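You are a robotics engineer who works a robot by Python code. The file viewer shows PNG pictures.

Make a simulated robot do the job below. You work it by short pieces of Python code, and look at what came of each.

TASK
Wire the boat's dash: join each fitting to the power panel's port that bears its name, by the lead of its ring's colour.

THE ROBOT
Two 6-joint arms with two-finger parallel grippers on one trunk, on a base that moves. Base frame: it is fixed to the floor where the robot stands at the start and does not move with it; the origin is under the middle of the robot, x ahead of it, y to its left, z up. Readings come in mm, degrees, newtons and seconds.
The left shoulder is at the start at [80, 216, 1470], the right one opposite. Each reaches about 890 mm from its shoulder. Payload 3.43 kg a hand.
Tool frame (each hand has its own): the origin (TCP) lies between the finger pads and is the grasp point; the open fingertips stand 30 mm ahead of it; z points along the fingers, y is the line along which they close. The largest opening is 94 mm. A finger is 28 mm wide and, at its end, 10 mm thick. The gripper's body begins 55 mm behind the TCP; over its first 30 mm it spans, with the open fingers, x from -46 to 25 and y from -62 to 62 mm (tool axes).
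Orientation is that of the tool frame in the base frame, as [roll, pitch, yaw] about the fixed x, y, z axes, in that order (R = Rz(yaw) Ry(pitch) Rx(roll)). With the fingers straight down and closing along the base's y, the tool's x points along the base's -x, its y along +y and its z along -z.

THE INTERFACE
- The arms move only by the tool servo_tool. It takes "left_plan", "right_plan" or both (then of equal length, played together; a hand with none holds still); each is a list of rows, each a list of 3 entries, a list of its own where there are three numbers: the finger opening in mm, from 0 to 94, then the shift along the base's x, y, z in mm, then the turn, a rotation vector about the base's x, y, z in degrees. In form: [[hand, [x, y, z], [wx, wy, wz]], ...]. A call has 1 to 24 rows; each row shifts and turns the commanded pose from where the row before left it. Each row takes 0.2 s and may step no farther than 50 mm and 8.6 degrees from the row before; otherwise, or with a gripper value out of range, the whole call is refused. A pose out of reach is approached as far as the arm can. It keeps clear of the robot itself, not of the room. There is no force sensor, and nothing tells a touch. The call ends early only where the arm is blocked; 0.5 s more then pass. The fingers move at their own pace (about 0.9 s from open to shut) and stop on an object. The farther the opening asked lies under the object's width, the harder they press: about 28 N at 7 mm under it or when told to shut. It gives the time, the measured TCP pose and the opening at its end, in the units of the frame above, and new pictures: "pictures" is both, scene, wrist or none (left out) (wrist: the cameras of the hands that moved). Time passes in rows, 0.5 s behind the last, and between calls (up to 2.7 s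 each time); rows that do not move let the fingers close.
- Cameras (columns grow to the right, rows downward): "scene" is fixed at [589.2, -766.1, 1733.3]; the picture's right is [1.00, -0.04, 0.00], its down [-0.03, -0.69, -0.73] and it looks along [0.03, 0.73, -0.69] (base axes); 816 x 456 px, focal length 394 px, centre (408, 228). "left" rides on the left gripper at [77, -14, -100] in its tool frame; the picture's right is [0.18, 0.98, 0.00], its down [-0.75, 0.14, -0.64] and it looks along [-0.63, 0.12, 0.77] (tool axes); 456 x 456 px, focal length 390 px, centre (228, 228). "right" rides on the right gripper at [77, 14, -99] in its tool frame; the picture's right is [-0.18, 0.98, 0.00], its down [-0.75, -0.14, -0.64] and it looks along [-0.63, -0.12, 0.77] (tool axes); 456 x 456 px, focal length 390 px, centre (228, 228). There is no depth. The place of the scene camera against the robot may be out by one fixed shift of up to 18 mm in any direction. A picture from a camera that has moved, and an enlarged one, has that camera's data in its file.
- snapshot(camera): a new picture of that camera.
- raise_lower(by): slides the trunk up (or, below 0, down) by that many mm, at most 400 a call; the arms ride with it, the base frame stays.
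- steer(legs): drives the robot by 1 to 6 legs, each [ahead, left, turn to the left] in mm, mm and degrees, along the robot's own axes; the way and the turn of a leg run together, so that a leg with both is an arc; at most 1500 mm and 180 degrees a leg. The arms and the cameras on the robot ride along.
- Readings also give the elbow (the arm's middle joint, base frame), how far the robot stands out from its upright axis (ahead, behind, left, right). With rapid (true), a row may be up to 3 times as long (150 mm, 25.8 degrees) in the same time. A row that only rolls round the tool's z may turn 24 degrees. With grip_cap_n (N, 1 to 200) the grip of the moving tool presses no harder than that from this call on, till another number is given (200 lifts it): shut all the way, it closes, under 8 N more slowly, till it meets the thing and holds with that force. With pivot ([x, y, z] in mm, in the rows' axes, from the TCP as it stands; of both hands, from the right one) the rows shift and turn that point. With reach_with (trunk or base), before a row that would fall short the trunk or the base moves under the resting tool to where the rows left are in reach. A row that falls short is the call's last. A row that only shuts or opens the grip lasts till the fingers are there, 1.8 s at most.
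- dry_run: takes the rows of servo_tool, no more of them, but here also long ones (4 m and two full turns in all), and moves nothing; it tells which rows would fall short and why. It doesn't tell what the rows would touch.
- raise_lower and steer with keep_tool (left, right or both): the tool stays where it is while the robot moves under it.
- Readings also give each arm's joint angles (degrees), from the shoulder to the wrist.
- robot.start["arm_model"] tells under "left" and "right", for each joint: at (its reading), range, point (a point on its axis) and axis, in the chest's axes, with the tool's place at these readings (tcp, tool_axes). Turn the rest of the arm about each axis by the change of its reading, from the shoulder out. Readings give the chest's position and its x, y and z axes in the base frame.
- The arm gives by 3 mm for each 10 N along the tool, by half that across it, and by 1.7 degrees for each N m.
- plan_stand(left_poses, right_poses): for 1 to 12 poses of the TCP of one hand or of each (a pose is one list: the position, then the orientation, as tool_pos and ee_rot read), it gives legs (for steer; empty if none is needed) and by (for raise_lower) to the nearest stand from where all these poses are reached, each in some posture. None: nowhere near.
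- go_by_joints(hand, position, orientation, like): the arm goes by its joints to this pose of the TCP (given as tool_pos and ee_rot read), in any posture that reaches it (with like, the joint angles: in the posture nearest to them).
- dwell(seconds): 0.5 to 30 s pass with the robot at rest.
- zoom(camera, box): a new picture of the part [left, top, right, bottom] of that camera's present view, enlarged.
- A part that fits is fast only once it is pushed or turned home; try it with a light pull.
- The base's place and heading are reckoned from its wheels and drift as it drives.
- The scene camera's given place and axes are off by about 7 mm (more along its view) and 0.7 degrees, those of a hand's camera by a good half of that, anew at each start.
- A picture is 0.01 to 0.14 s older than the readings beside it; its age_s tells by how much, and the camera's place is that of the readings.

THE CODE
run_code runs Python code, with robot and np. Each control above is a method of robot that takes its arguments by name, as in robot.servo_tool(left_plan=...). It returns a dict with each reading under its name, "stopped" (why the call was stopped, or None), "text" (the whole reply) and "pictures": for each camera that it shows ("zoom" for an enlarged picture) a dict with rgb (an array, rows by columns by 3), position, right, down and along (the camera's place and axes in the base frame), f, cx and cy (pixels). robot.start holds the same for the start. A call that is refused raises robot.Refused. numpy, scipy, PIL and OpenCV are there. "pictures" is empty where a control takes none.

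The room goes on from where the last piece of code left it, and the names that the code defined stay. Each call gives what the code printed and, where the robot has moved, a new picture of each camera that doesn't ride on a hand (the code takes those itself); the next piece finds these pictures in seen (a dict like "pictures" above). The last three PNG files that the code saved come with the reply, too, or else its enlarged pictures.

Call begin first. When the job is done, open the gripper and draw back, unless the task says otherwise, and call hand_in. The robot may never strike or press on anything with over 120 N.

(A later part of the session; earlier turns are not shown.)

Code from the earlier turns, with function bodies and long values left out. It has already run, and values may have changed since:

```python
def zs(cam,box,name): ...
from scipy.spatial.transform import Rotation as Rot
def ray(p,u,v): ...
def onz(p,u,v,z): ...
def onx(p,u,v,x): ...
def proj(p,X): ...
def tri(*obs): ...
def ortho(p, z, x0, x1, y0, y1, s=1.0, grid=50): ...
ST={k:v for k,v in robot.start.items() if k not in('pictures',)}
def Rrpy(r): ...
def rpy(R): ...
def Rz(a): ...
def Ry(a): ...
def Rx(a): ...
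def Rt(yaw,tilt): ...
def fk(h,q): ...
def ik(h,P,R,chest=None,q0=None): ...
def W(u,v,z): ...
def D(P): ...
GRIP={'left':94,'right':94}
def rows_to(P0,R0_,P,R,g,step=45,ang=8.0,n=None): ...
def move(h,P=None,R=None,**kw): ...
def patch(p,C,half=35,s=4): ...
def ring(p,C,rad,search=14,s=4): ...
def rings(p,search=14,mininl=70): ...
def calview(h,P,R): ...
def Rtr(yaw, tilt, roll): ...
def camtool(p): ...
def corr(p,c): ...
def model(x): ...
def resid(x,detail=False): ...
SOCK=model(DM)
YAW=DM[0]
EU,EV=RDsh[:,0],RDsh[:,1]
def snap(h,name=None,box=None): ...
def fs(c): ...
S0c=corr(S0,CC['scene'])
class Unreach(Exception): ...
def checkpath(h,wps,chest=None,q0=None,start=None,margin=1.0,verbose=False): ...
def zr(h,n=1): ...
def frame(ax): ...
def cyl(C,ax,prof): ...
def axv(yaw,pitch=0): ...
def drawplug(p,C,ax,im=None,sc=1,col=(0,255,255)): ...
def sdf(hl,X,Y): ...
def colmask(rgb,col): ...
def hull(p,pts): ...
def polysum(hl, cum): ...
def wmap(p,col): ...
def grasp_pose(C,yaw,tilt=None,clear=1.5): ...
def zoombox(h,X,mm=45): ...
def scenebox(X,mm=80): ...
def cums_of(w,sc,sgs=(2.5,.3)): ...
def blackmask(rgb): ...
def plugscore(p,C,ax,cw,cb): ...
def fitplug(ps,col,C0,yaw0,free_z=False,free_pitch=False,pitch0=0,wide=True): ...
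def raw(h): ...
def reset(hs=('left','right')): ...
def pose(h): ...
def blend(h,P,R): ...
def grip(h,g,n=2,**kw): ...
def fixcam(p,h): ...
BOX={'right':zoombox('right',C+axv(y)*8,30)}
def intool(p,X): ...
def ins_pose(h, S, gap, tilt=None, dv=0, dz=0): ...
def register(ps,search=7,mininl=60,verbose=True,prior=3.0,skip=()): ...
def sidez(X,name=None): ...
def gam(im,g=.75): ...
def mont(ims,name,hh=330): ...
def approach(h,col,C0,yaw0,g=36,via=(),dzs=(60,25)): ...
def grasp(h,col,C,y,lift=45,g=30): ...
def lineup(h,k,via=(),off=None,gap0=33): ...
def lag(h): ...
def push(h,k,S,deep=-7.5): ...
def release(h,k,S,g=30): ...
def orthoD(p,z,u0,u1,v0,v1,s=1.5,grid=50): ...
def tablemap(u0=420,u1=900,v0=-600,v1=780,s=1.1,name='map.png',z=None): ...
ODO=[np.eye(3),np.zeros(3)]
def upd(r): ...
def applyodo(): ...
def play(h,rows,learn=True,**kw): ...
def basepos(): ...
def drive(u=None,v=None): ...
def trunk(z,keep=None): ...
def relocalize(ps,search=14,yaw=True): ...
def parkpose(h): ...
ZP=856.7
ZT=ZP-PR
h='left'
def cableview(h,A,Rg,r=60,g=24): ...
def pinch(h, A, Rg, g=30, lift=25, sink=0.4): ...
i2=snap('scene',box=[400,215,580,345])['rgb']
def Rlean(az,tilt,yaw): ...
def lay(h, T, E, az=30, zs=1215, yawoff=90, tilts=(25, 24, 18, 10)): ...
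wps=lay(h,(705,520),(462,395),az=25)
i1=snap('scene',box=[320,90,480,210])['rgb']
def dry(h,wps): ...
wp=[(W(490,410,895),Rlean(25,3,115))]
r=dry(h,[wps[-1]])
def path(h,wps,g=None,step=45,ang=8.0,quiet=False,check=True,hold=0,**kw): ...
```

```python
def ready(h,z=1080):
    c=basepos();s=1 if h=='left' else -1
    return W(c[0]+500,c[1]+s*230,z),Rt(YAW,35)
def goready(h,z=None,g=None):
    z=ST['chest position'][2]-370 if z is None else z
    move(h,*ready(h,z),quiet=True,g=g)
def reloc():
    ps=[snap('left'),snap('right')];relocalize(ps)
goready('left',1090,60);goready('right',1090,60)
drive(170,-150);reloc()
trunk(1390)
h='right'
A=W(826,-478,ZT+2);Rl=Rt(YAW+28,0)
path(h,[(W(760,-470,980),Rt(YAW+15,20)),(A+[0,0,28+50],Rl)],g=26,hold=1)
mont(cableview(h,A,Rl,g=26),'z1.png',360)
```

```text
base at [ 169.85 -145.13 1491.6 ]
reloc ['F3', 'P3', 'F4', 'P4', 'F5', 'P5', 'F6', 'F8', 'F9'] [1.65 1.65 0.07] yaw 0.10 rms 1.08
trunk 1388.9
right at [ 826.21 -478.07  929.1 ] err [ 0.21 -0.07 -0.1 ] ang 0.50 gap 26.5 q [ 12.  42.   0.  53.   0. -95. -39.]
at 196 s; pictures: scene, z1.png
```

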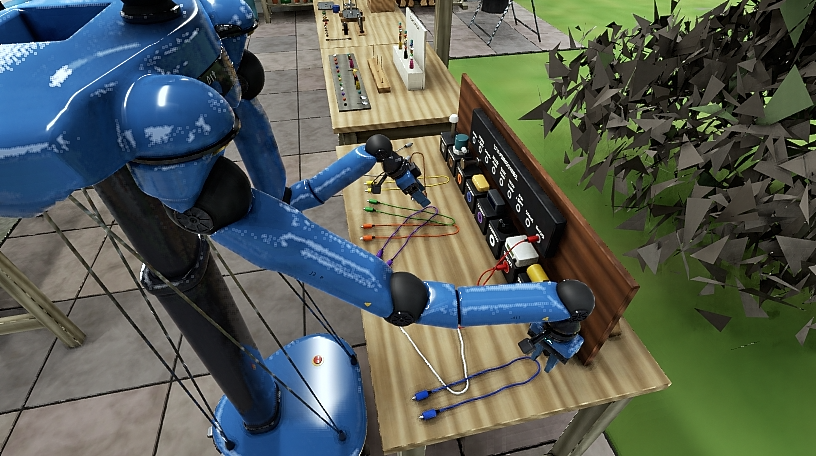

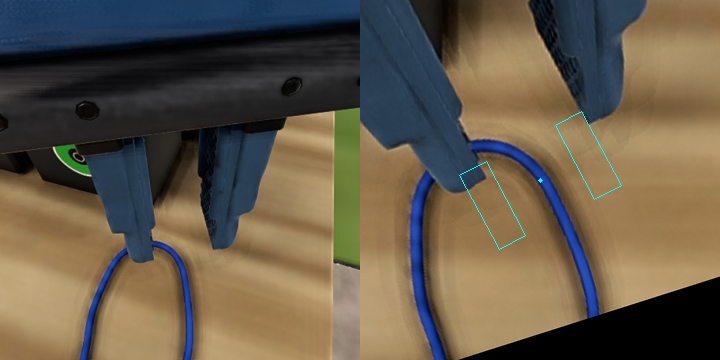

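```python
ims=pinch(h,A,Rl,g=26)
assert 1.5<ST[h+'_finger_gap']<6
path(h,[(W(770,-480,980),Rlean(-10,15,10)),(W(730,-480,1100),Rlean(-10,33,-10))],step=25,ang=5)
trunk(1495)
move(h,W(720,-470,1270),Rlean(-10,42,-30),step=25,ang=5)
upd(robot.dwell(seconds=1))
mont(ims,'z1.png',300)
```

```text
right at [ 826.24 -477.26  880.9 ] err [0.24 0.74 2.1 ] ang 0.23 gap 26.7 q [ 11.  43.   0.  42.  -0. -85. -39.]
gap 3.1
gap 3.0
right at [ 729.8  -477.51 1100.2 ] err [-0.2   2.49  0.2 ] ang 0.15 gap 3.0 q [  15.   18.    0.  121.    2. -106.   -3.]
trunk 1494.4
right at [ 720.24 -467.64 1271.9 ] err [0.24 2.36 1.9 ] ang 0.45 gap 3.0 q [  14.   20.    0.  131.    2. -109.   18.]
at 208 s; pictures: scene, z1.png
```

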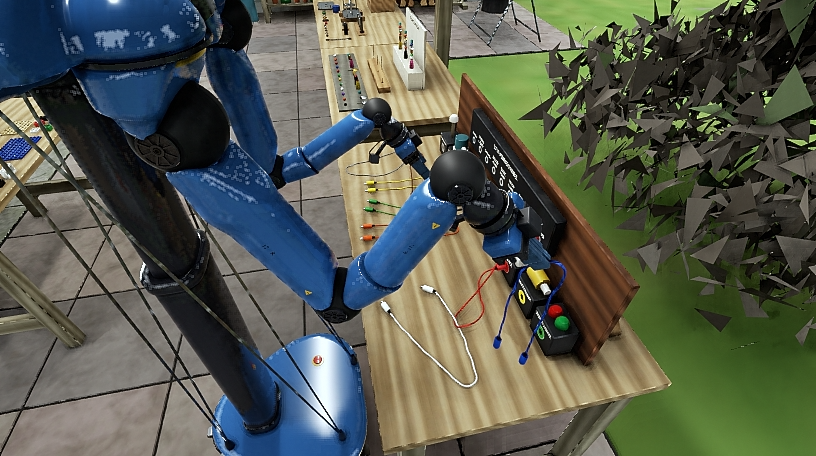

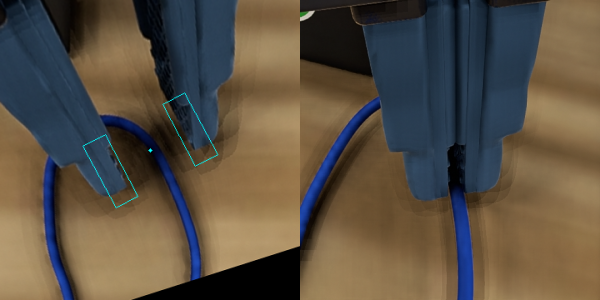

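```python
drive(120,-145)
drive(120,130)
print(D(pose('right')[0]))
wps=lay(h,(790,-15),(490,-25),az=8,zs=1255,yawoff=-90,tilts=(25,22,15,3))
print(checkpath(h,wps),dry(h,wps)['text'])
relocalize([snap('left')],yaw=False)
```

```text
base at [ 119.42 -144.64 1495.3 ]
base at [ 119.68  120.96 1494.9 ]
[ 669.23 -201.03 1270.3 ]
(True, 'ok', array([-13.67, -10.73,   0.  , 101.21,  -0.3 , -87.48, 101.79])) every row is in reach
reloc ['F1', 'F2', 'F3'] [ 1.05 -8.72  1.41] yaw -0.00 rms 0.57
at 215 s; pictures: scene
```

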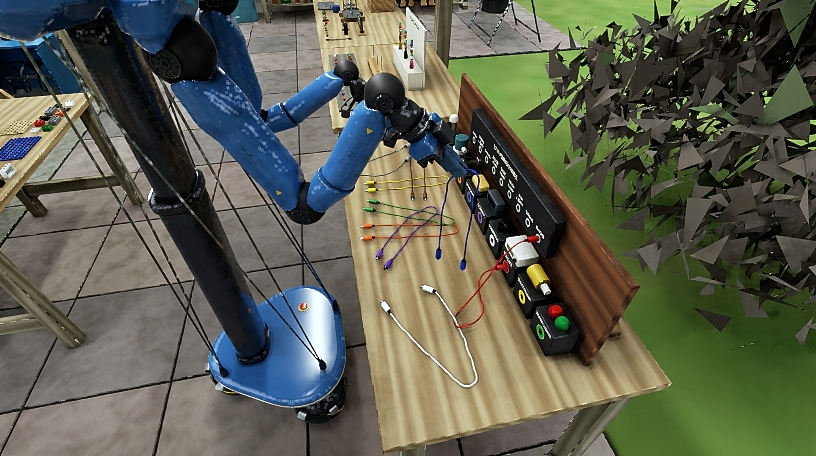

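```python
def dolay(h,wps,back=None):
    path(h,wps[:1],step=25,ang=5,quiet=True);upd(robot.dwell(seconds=1.5))
    path(h,wps[1:3],step=15,ang=5,quiet=True)
    path(h,wps[3:],step=20,ang=5,quiet=True)
def letgo(h):
    P,R=pose(h);move(h,np.r_[P[:2],885],R,quiet=True,step=10)
    grip(h,24,1);move(h,np.r_[P[:2],950]+EU*5,R,step=25,quiet=True)
wps=lay(h,(800,-40),(490,-45),az=8,zs=1255,yawoff=-90,tilts=(25,22,15,3))
dolay(h,wps)
snap('scene','z1.png',box=[340,190,540,320]);
```

```text
at 227 s; pictures: scene, z1.png
```

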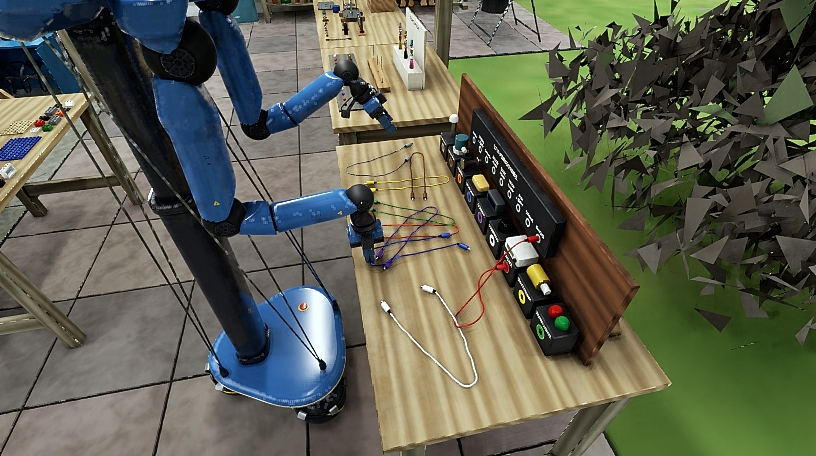

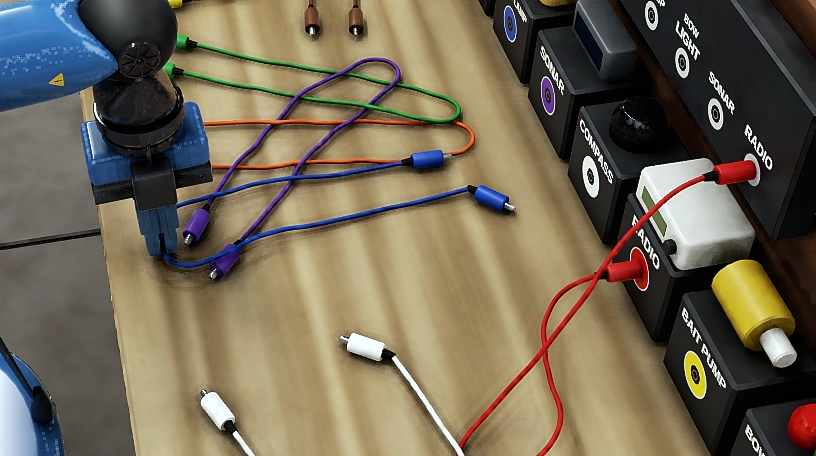

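```python
letgo(h)
goready('right',1090,60)
drive(140,-100);reloc()
move('right',*parkpose('right'),quiet=True)
tablemap(v0=-570,v1=300,s=1.4)
```

```text
base at [ 139.64  -97.28 1495.1 ]
reloc ['F2', 'P2', 'F3', 'P3', 'F4', 'P4', 'F5', 'P6', 'F7', 'F8', 'P8', 'F9'] [-0.19  1.46 -0.23] yaw -0.24 rms 0.66
Traceback (most recent call last):
  File "code53", line 5, in <module>
    move('right',*parkpose('right'),quiet=True)
    ~~~~^^^^^^^^^^^^^^^^^^^^^^^^^^^^^^^^^^^^^^^
  File "code8", line 30, in move
    def move(h,P=None,R=None,**kw): return path(h,[(P,R)],**kw)
                                           ~~~~^^^^^^^^^^^^^^^^
  File "code48", line 10, in path
    if 'every row' not in r['text']: raise Unreach(r['text'])
                                     ^^^^^^^^^^^^^^^^^^^^^^^^
Unreach: right hand would fall short: row 1 (row 1: the arm would meet the robot's body; short by 195.0 mm and 24.0 degrees; another posture of the arm reaches the last pose; with reach_with the robot looks for a place from which the rows are in reach)
at 236 s; pictures: scene
```

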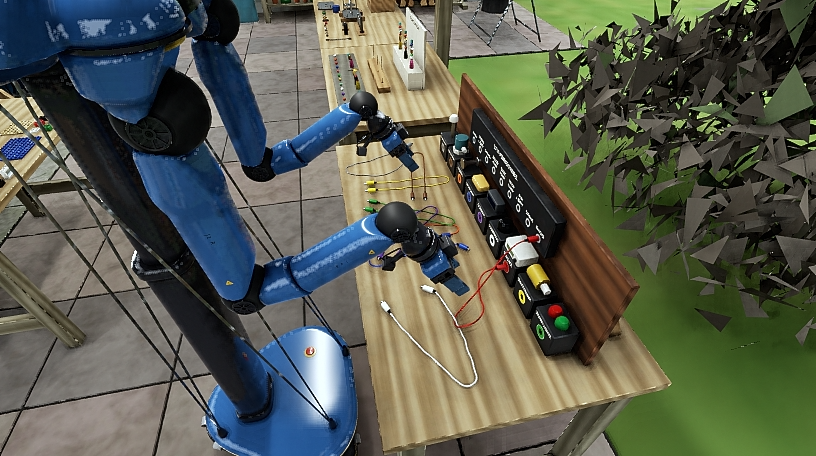

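```python
def parkpose(h):
    c=basepos();s=1 if h=='left' else -1
    return W(c[0]+290,c[1]+s*620,c[2]-380),Rt(YAW+s*55,30)
def park(h):
    c=basepos();s=1 if h=='left' else -1
    path(h,[(W(c[0]+470,c[1]+s*470,c[2]-380),Rt(YAW+s*30,30)),parkpose(h)],quiet=True)
tablemap(v0=-570,v1=-70,s=1.5)
```

```text
at 236 s; pictures: map.png
```

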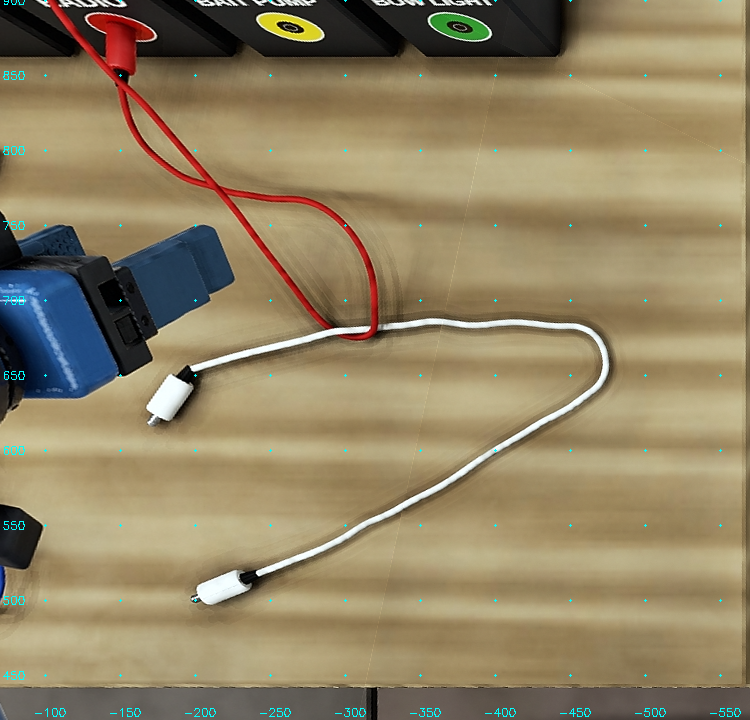

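```python
A=W(659,-472,ZT+2);Rl=Rt(YAW+3,0)
path(h,[(A+[0,0,28+50],Rl)],g=28,hold=1,quiet=True)
mont(cableview(h,A,Rl,g=28),'z1.png',300)
```

```text
at 238 s; pictures: scene, z1.png
```

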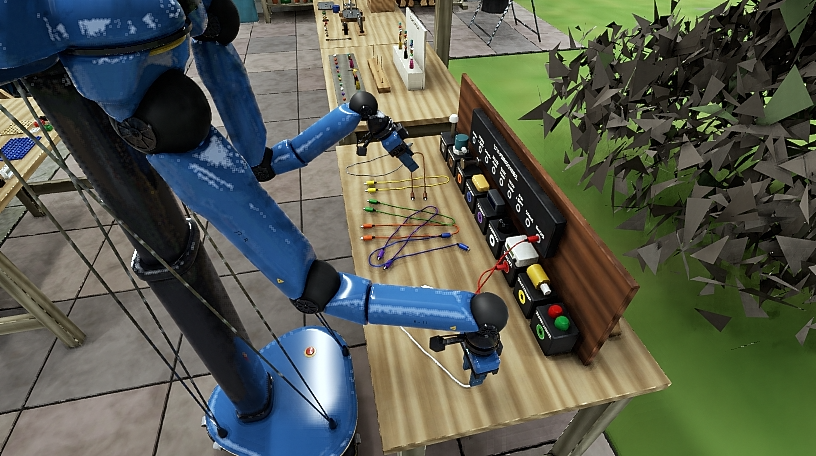

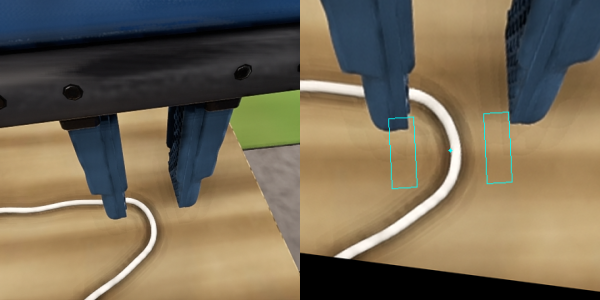

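```python
ims=pinch(h,A,Rl,g=28)
assert 1.5<ST[h+'_finger_gap']<6
move(h,W(680,-550,930),Rlean(-30,8,3),step=15)
i1=snap('scene',box=[380,250,600,420])['rgb']
move(h,W(685,-600,990),Rlean(-30,12,3),step=15)
i2=snap('scene',box=[380,250,600,420])['rgb']
mont([i1,i2],'z1.png',360)
```

```text
right at [ 658.46 -472.6   880.6 ] err [-0.54 -0.6   1.8 ] ang 0.13 gap 28.0 q [ 20.  20.   0.  62.   0. -82. -22.]
gap 3.0
gap 3.0
right at [ 679.94 -551.24  930.7 ] err [-0.06 -1.24  0.7 ] ang 0.24 gap 3.0 q [ 27.  22.   0.  68.  -1. -82. -30.]
right at [ 685.67 -599.86  989.8 ] err [ 0.67  0.14 -0.2 ] ang 0.19 gap 3.0 q [ 32.  24.   0.  75.   0. -87. -35.]
at 246 s; pictures: scene, z1.png
```

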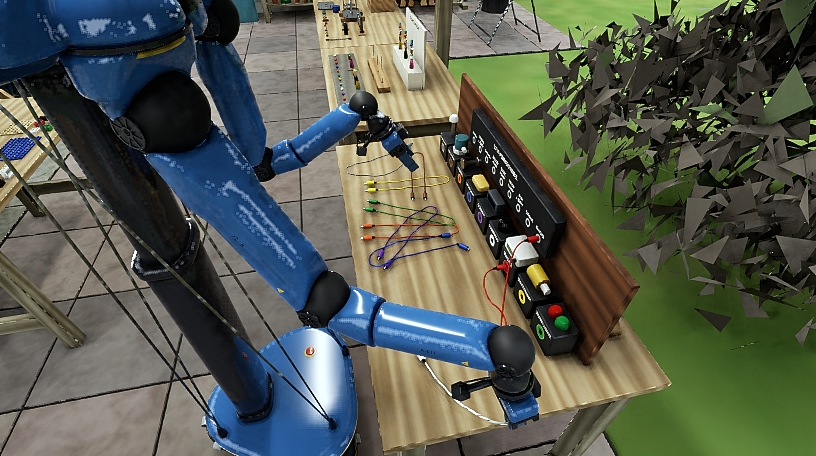

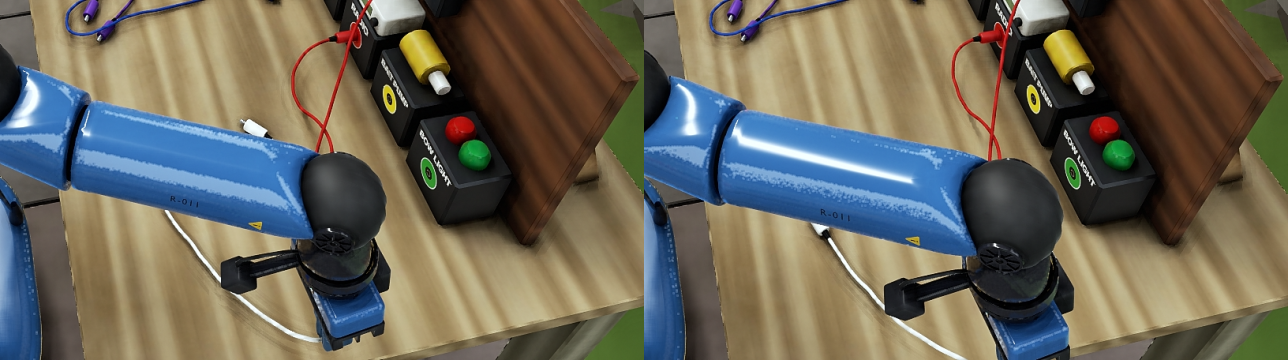

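```python
def lookat(h,P,X,tilt=None):
    # orientation that puts X near the free part of the hand's picture
    d=np.array(X)-np.array(P);yaw=np.degrees(np.arctan2(d[1],d[0]));el=np.degrees(np.arctan2(np.hypot(d[0],d[1]),-d[2]))
    return Rt(yaw,np.clip(el-28,0,60) if tilt is None else tilt)
X=W(700,-360,870);P=W(620,-60,1030)
move('left',P,lookat('left',P,X),g=94,hold=2)
p=snap('left');z=snap('left',box=zoombox('left',X,150))
mont([p['rgb'][::-1,::-1],z['rgb'][::-1,::-1],snap('right')['rgb'][::-1,::-1]],'z1.png',456)
```

```text
left at [ 620.42  -60.21 1032.1 ] err [ 0.42 -0.21  2.1 ] ang 0.18 gap 94.1 q [-10.   4.   0. 104.  31. -92. -60.]
at 250 s; pictures: scene, z1.png
```

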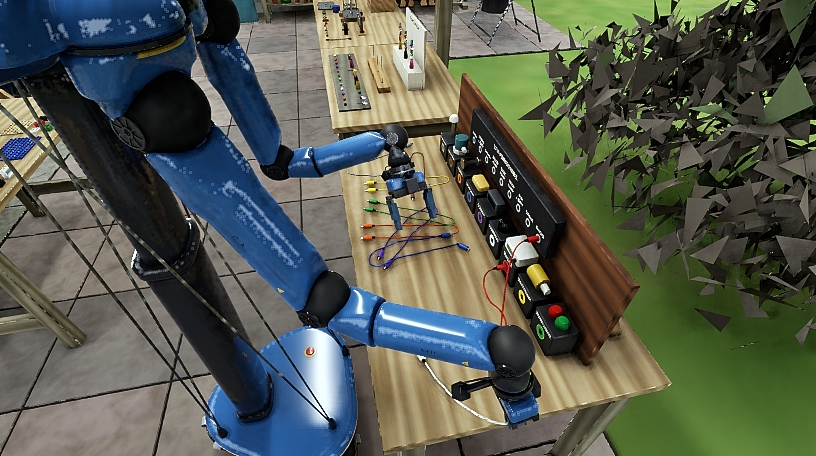

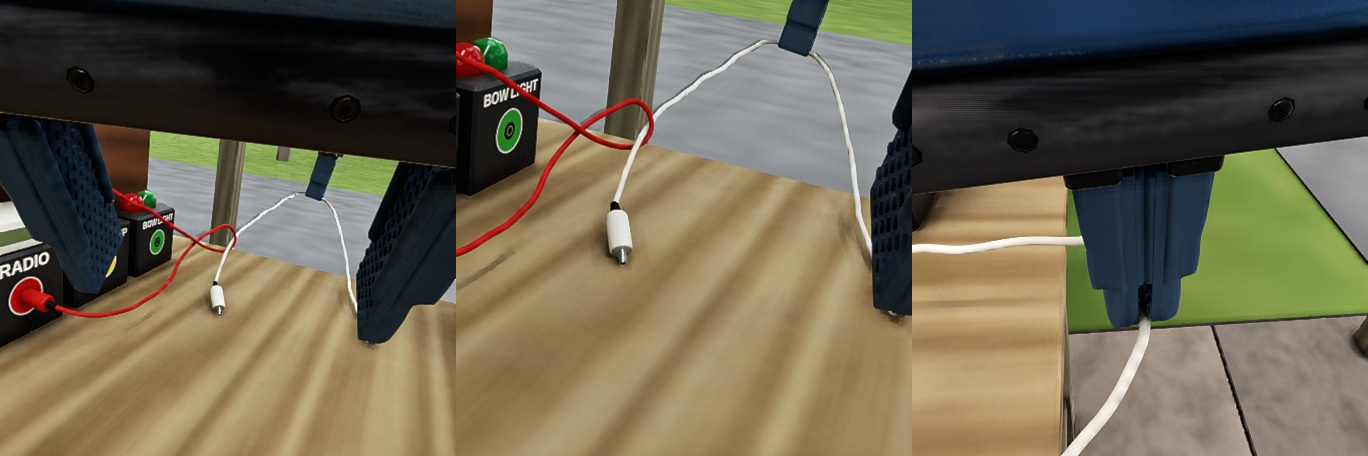

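```python
ims=[]
for P,tl in ((W(700,-560,1090),22),(W(705,-500,1170),30),(W(705,-470,1230),38)):
    move(h,P,Rlean(-25,tl,3),step=15,quiet=True)
    ims.append(snap('left',box=zoombox('left',W(720,-380,900),150))['rgb'][::-1,::-1])
print(ST['right_finger_gap'])
mont(ims,'z1.png',400)
```

```text
3.0
at 258 s; pictures: scene, z1.png
```

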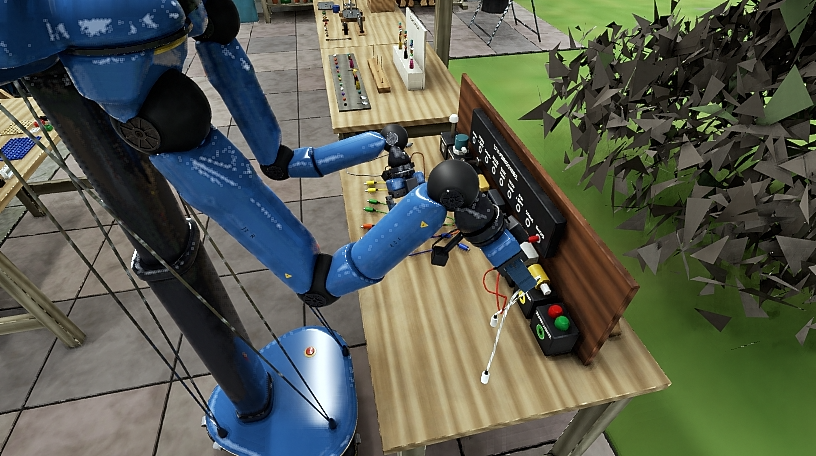

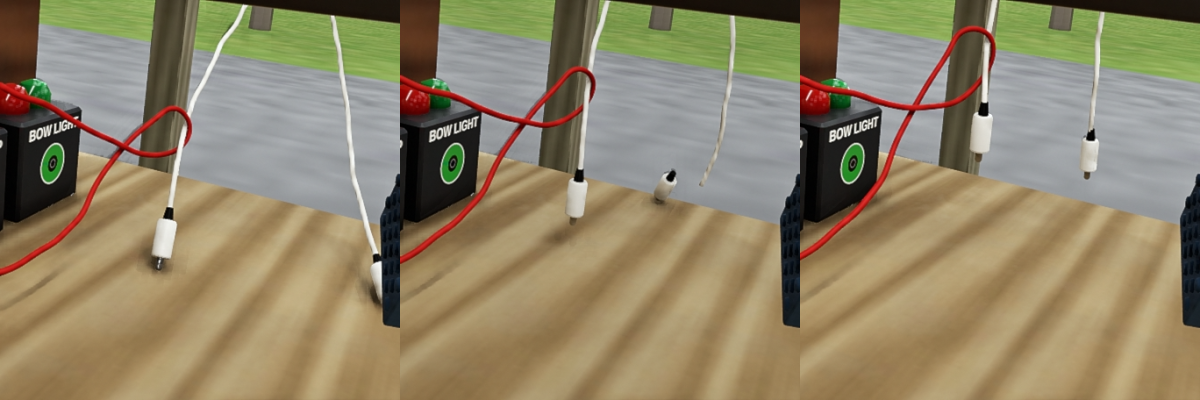

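```python
ims=[]
for P,tl in ((W(705,-400,1240),40),(W(705,-370,1290),46),(W(705,-370,1340),54)):
    move(h,P,Rlean(-10,tl,3),step=15,quiet=True,hold=2)
    ims.append(snap('left')['rgb'][::-1,::-1])
print(ST['right_finger_gap'])
mont(ims,'z1.png',400)
```

```text
3.2
at 265 s; pictures: scene, z1.png
```

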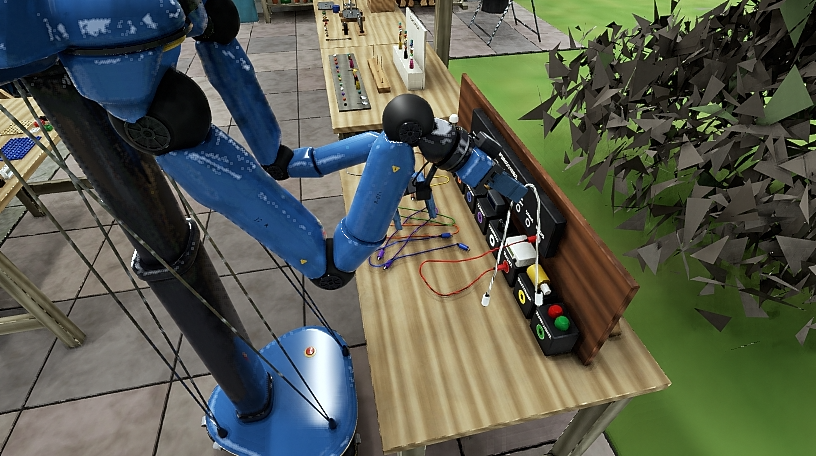

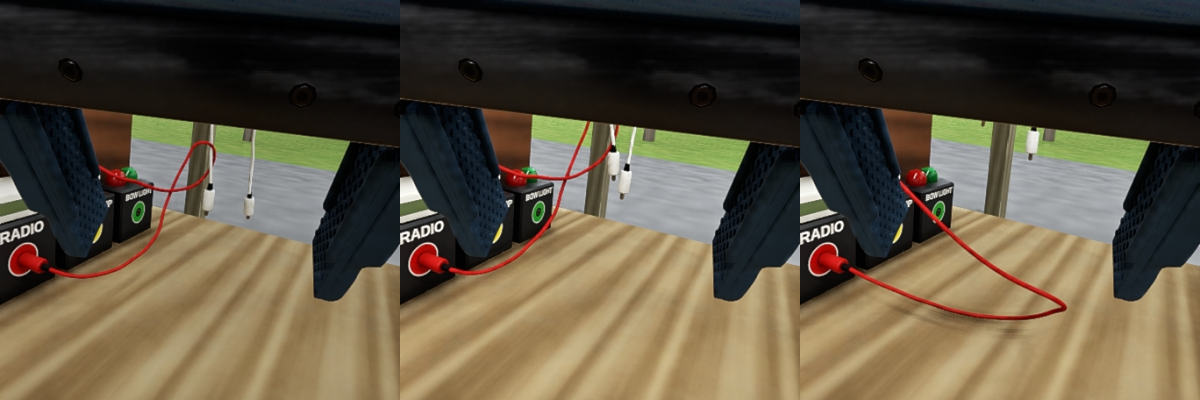

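```python
goready('left',1090,60)
move(h,W(700,-400,1290),Rlean(-10,46,30),step=25,quiet=True)
tablemap(v0=-400,v1=300,s=1.4)
```

```text
at 273 s; pictures: scene, map.png
```

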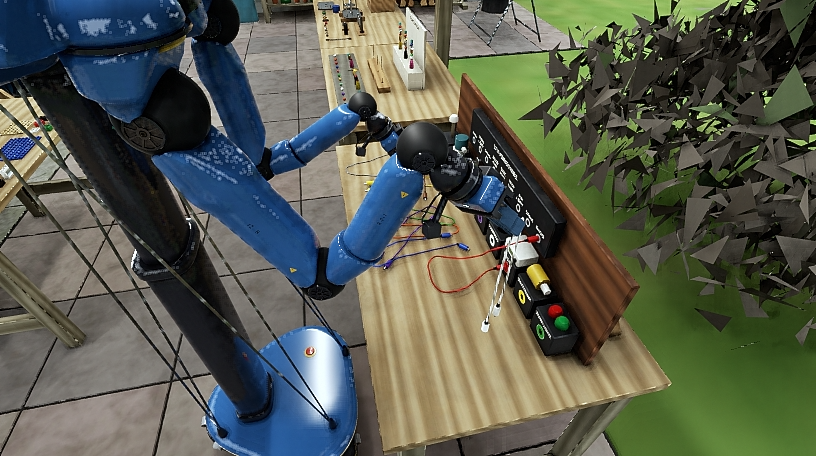

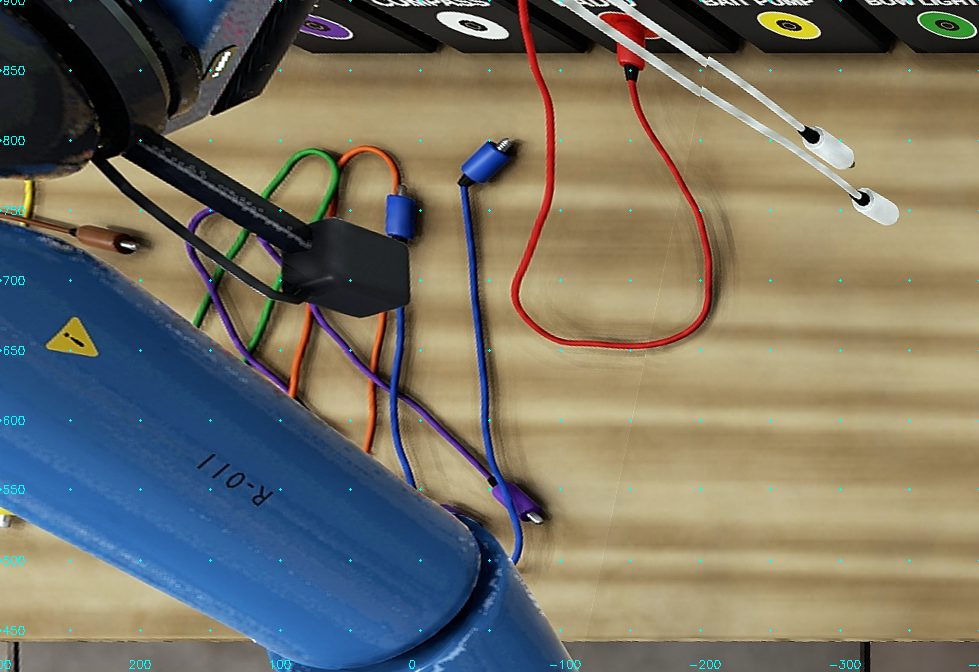

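```python
drive(70,-60)
print(D(pose(h)[0]))
wps=lay(h,(600,-150),(465,-400),az=10,zs=1225,yawoff=-90,tilts=(38,28,15,3))
wps[3]=(wps[3][0],Rlean(0,15,-28));wps[4]=(wps[4][0],Rlean(-20,3,-28))
print(checkpath(h,wps),dry(h,wps)['text'])
dolay(h,wps)
letgo(h)
goready('right',1090,60);reloc()
```

```text
base at [  70.78  -61.12 1494.7 ]
[ 630.71 -360.05 1289.5 ]
(True, 'ok', array([ 21.63,  -4.59,   0.  ,  95.36,   0.09, -87.74,   6.4 ])) every row is in reach
reloc ['F1', 'P1', 'F2', 'P2', 'F3', 'P3', 'F4', 'F5', 'P6', 'F6', 'P7', 'F8', 'F9'] [ 1.28 -1.55  0.78] yaw 0.27 rms 1.89
at 294 s; pictures: scene
```

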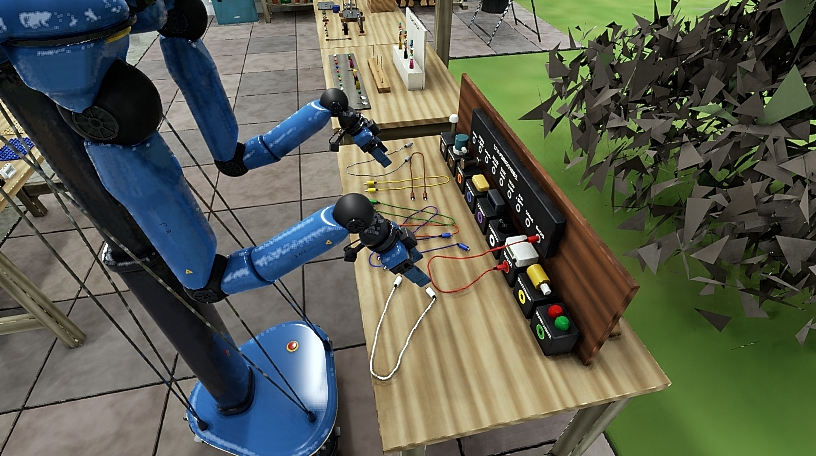

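```python
drive(150,130);reloc()
park('right')
move('left',W(690,330,1090),Rt(YAW,35),g=94,quiet=True)
snap('scene','z1.png',box=[355,190,475,275]);snap('scene','z2.png',box=[355,140,475,210])
tablemap(v0=-420,v1=420,s=1.5)
```

```text
base at [ 148.86  128.97 1494.5 ]
reloc ['F1', 'F2', 'F3', 'F5', 'F6', 'F7', 'P7', 'F8', 'P8'] [-2.43 -2.4  -0.38] yaw -0.54 rms 0.75
at 302 s; pictures: scene, z1.png, z2.png, map.png
```

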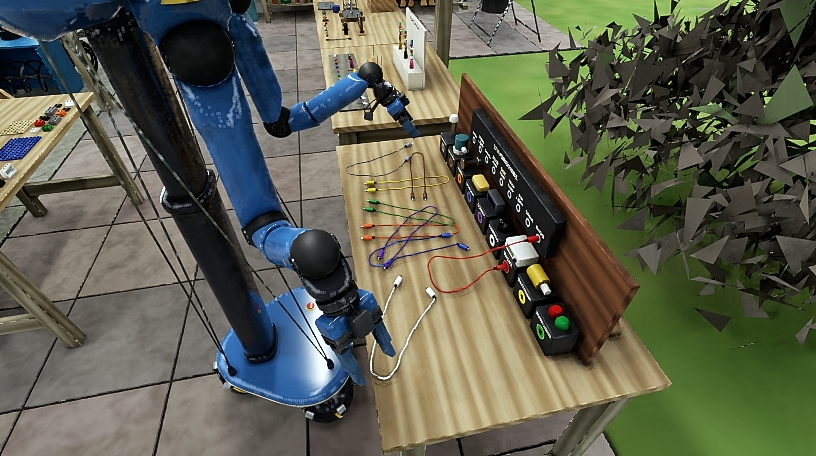

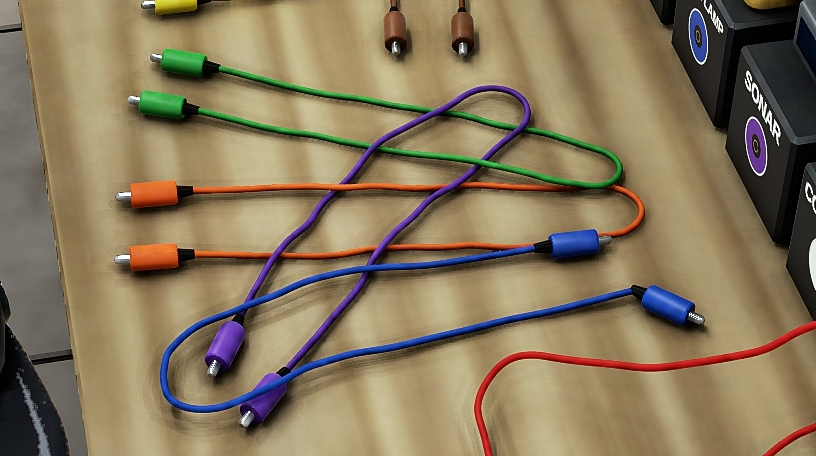

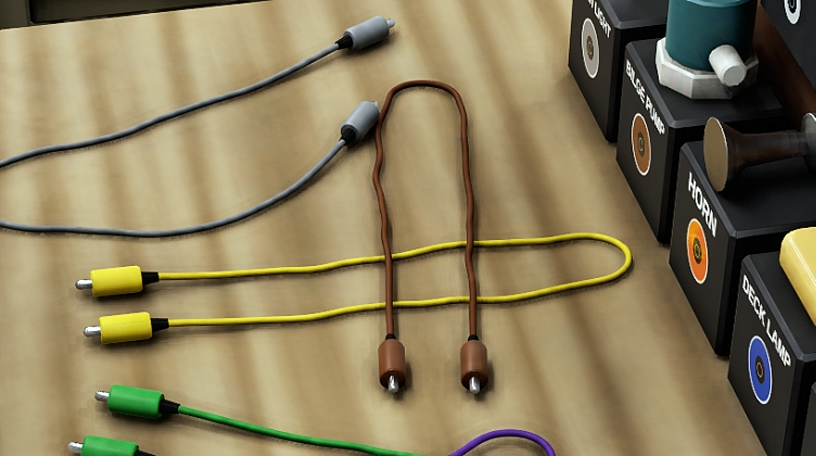

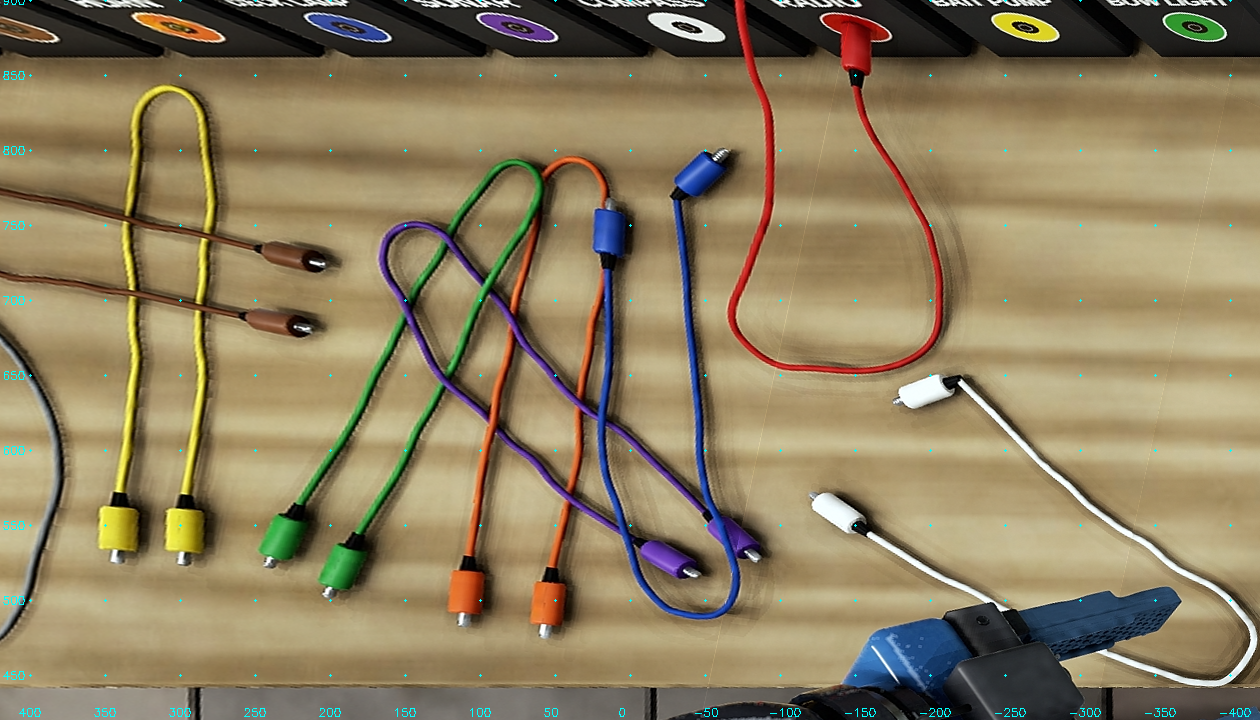

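```python
h='right'
c=basepos()
path(h,[(W(c[0]+470,c[1]-470,c[2]-380),Rt(YAW-30,30)),ready(h,1090)],quiet=True)
trunk(1390)
A=W(785,88,ZT+2);Rl=Rt(YAW-50,0)
path(h,[(W(750,60,975),Rt(YAW-30,15)),(A+[0,0,28+50],Rl)],g=24,hold=1,quiet=True)
mont(cableview(h,A,Rl,g=24),'z1.png',360)
```

```text
trunk 1389.3
at 310 s; pictures: scene, z1.png
```

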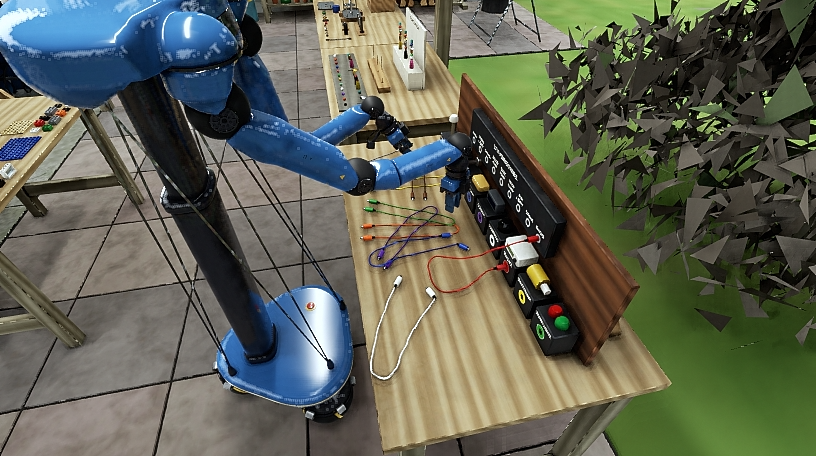

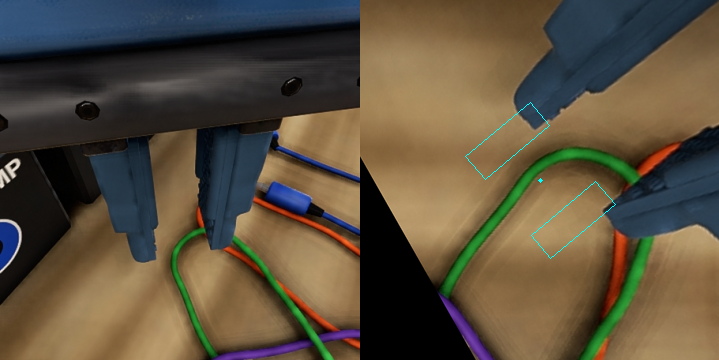

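```python
A=W(783,95,ZT+2);Rl=Rt(YAW-45,0)
ims=pinch(h,A,Rl,g=22)
assert 1.5<ST[h+'_finger_gap']<6
bx=[350,150,500,280]
move(h,W(810,70,970),Rlean(15,10,-45),step=15,quiet=True)
ims.append(snap('scene',box=bx)['rgb'][:,130:690])
move(h,W(810,70,1050),Rlean(15,20,-45),step=15,quiet=True)
ims.append(snap('scene',box=bx)['rgb'][:,130:690])
mont(ims,'z1.png',360)
```

```text
right at [783.05  96.47 879.9 ] err [0.05 1.47 1.1 ] ang 0.20 gap 22.1 q [-19.  42.   0.  43.   0. -86.  64.]
gap 3.0
gap 3.0
at 318 s; pictures: scene, z1.png
```

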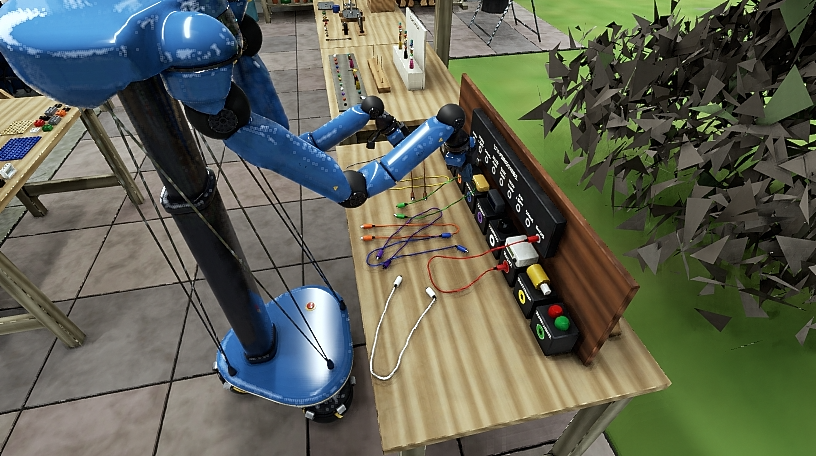

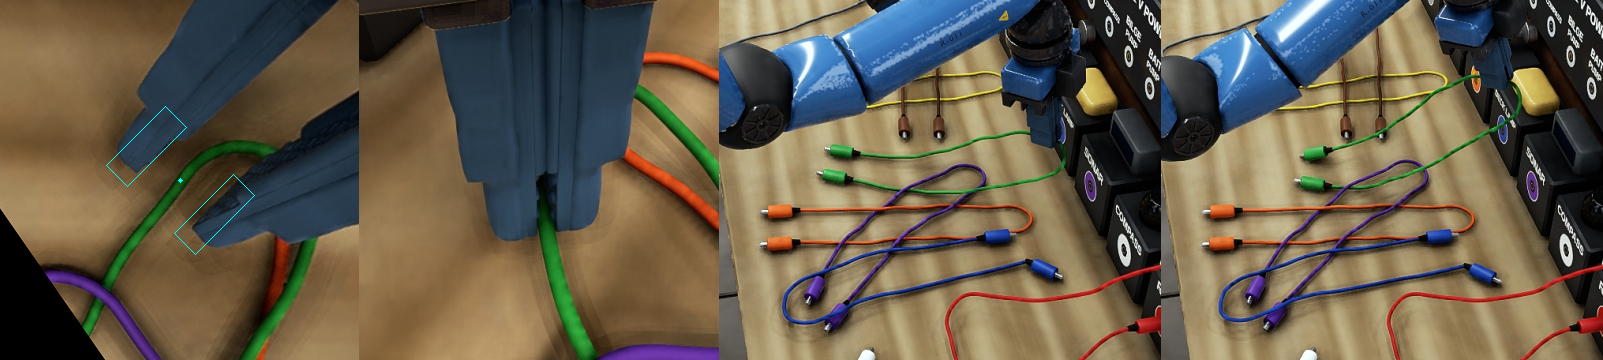

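```python
ims=[]
move(h,W(815,70,1120),Rlean(15,28,-45),step=15,quiet=True)
ims.append(snap('scene',box=bx)['rgb'][:,130:690])
trunk(1450);ims.append(snap('scene',box=bx)['rgb'][:,130:690])
trunk(1495);ims.append(snap('scene',box=bx)['rgb'][:,130:690])
print(D(pose(h)[0]))
mont(ims,'z1.png',400)
```

```text
trunk 1451.0
trunk 1492.7
[ 815.67   70.38 1223.9 ]
at 323 s; pictures: scene, z1.png
```

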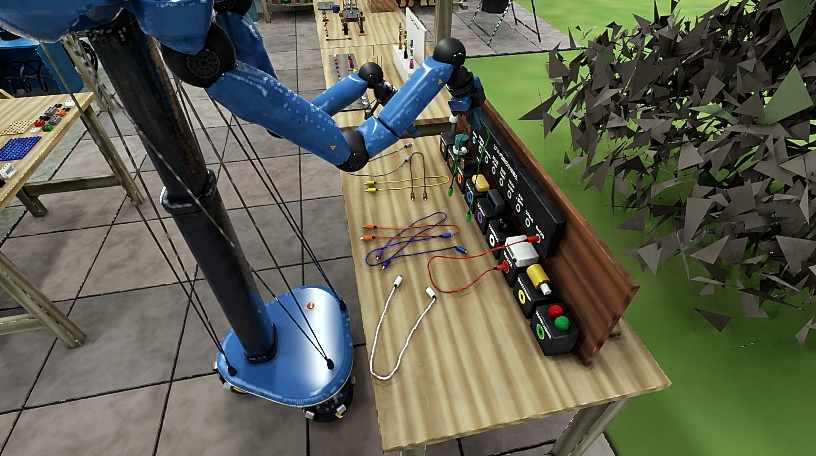

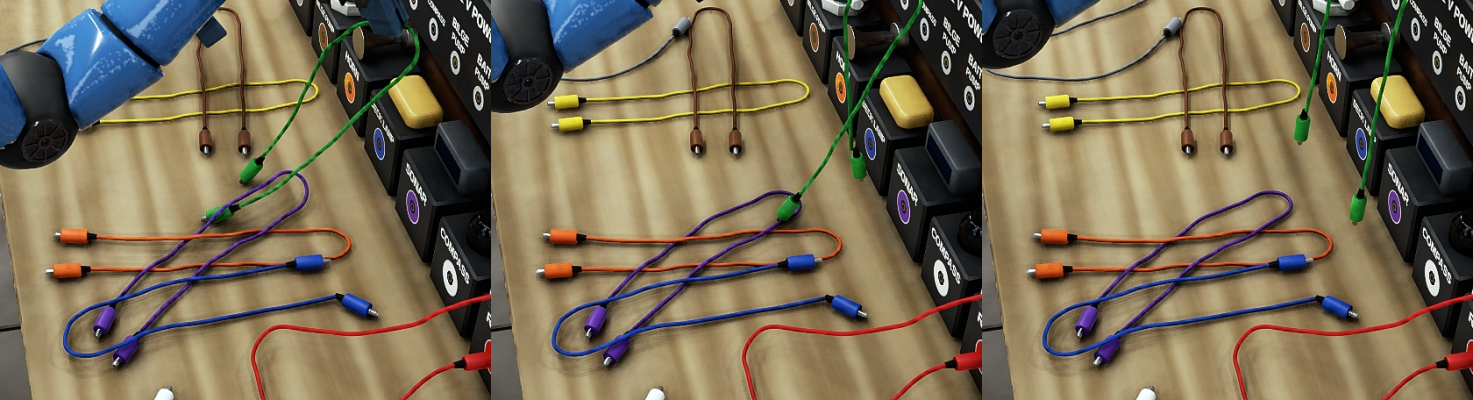

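```python
move(h,W(720,0,1310),Rlean(10,48,0),step=25,quiet=True)
move('left',W(620,370,1120),Rt(YAW,35),quiet=True)
drive(110,130)
drive(110,-220)
relocalize([snap('left')],yaw=False)
print(D(pose(h)[0]))
wps=lay(h,(800,-440),(505,-475),az=-5,zs=1245,yawoff=90,tilts=(25,22,15,3))
print(checkpath(h,wps),dry(h,wps)['text'])
dolay(h,wps)
letgo(h)
goready('right',1090,60);reloc()
```

```text
base at [ 109.69  132.02 1493.1 ]
base at [ 111.08 -220.4  1492.4 ]
reloc ['F3', 'P3', 'F4', 'P4', 'F5', 'P5', 'F6', 'P6', 'F7'] [-0.49  0.34  0.41] yaw -0.00 rms 0.81
[ 679.29 -346.16 1310.4 ]
(True, 'ok', array([   6.75,   -7.93,    0.  ,   99.05,    0.11,  -88.12, -103.8 ])) every row is in reach
reloc ['F3', 'P3', 'F4', 'P4', 'F5', 'P5', 'F6', 'P6', 'F7', 'F8', 'F9'] [-0.47 -0.43  0.26] yaw -0.44 rms 1.25
at 355 s; pictures: scene
```

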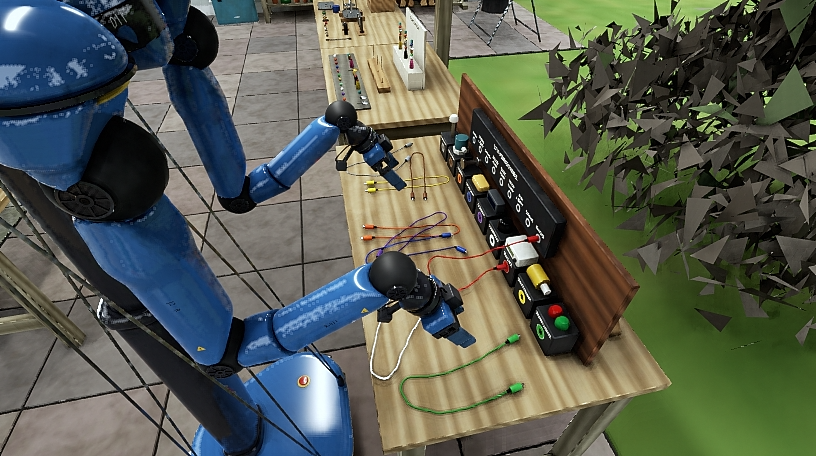

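```python
def findplugs(col,u0=430,u1=850,v0=-560,v1=620,p=None):
    return None
def sfit(col,uv,yaw):
    X=W(uv[0],uv[1],ZP);sp=snap('scene',box=scenebox(X))
    o=fitplug([sp],col,X,YAW+yaw);print('scene fit',D(o[0]),'yaw %.1f'%(o[1]-YAW),o[3])
    c=proj(sp,o[0]).astype(int);im=drawplug(sp,o[0],axv(o[1]));c=np.clip(c,[120,120],[816-120,456-120])
    return o[0],o[1],im[c[1]-120:c[1]+120,c[0]-120:c[0]+120]
def s2d(px,py,z=None): return D(onz(S0c,px,py,ZP if z is None else z))
print(s2d(513,340),s2d(516,388))
drive(150,-200);reloc();trunk(1420)
C0,y0,im0=sfit('green',s2d(513,340),15)
C,y,ims=approach(h,'green',C0,y0)
mont([im0]+ims,'z1.png')
```

```text
[ 802.31 -385.95  856.7 ] [ 759.7  -502.13  856.7 ]
base at [ 151.7  -199.65 1492.  ]
reloc ['F3', 'P3', 'F4', 'P4', 'F5', 'P5', 'F6', 'P6', 'F8', 'F9'] [ 1.09 -0.14  0.37] yaw 0.22 rms 0.72
trunk 1420.0
scene fit [ 803.18 -383.25  856.7 ] yaw 17.4 [0.87]
fit 60 [ 802.9 -384.2  856.7] yaw 17.2 [0.86] | free z [ 802.19 -384.35  857.56] [0.85]
fit 25 [ 803.17 -384.56  856.7 ] yaw 17.2 [0.84] | free z [ 803.34 -384.53  856.54] [0.84]
at 361 s; pictures: scene, z1.png
```

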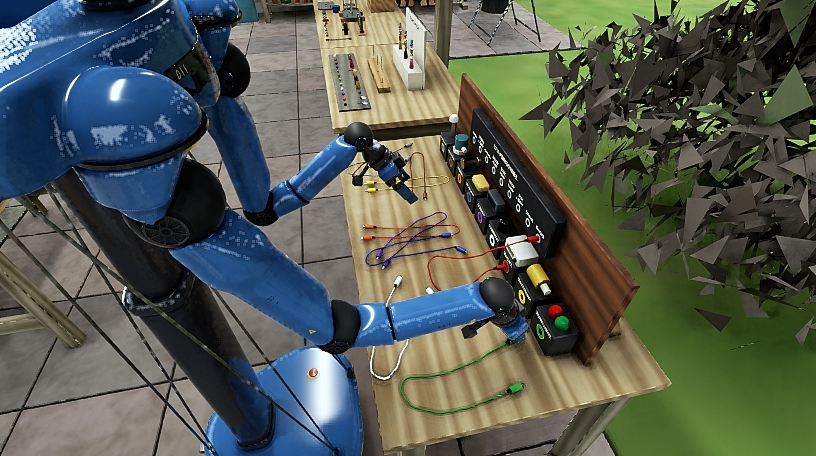

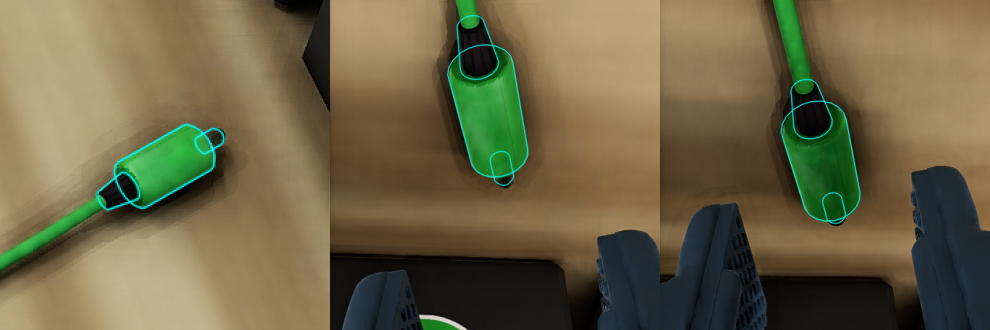

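```python
def plugin(h,k,via=(),off=None):
    t,ims=lineup(h,k,via=via,off=off)
    if t is None or np.abs(t).max()>6: raise Exception('bad registration')
    S=SOCK[k]+t
    move(h,*ins_pose(h,S,13),hold=1,learn=False,step=10,quiet=True)
    pre=gam(snap(h,box=BOX[h])['rgb'])
    ok,im2=push(h,k,S);print('pushed',k,ok)
    if ok: im2+=release(h,k,S)
    mont([ims[0][::-1,::-1],pre]+im2,'z2.png',260)
    return ok,S
ims=grasp(h,'green',C,y,lift=35);mont(ims,'z1.png',260)
assert 12<ST[h+'_finger_gap']<15
ok,S=plugin(h,'F9')
```

```text
near fit [ 804.29 -384.99  855.61] yaw 17.0 [0.83] fixed z [ 802.93 -385.25  856.7 ]
gap 13.3 13.3 Ct [-1.57  0.   30.64]
reg [('F9', 90, np.float64(18.18))] -> [ 0.2  -1.53 -0.47] res [ 0.  0. -0.]
reg [] -> [0. 0. 0.] res []
lag at 0, deep, pull, rest [ 2.8  4.9 -3.6 -1.7] side [ 0.18 -0.9 ] gap 13.3
pushed F9 True
at 378 s; pictures: scene, z1.png, z2.png
```

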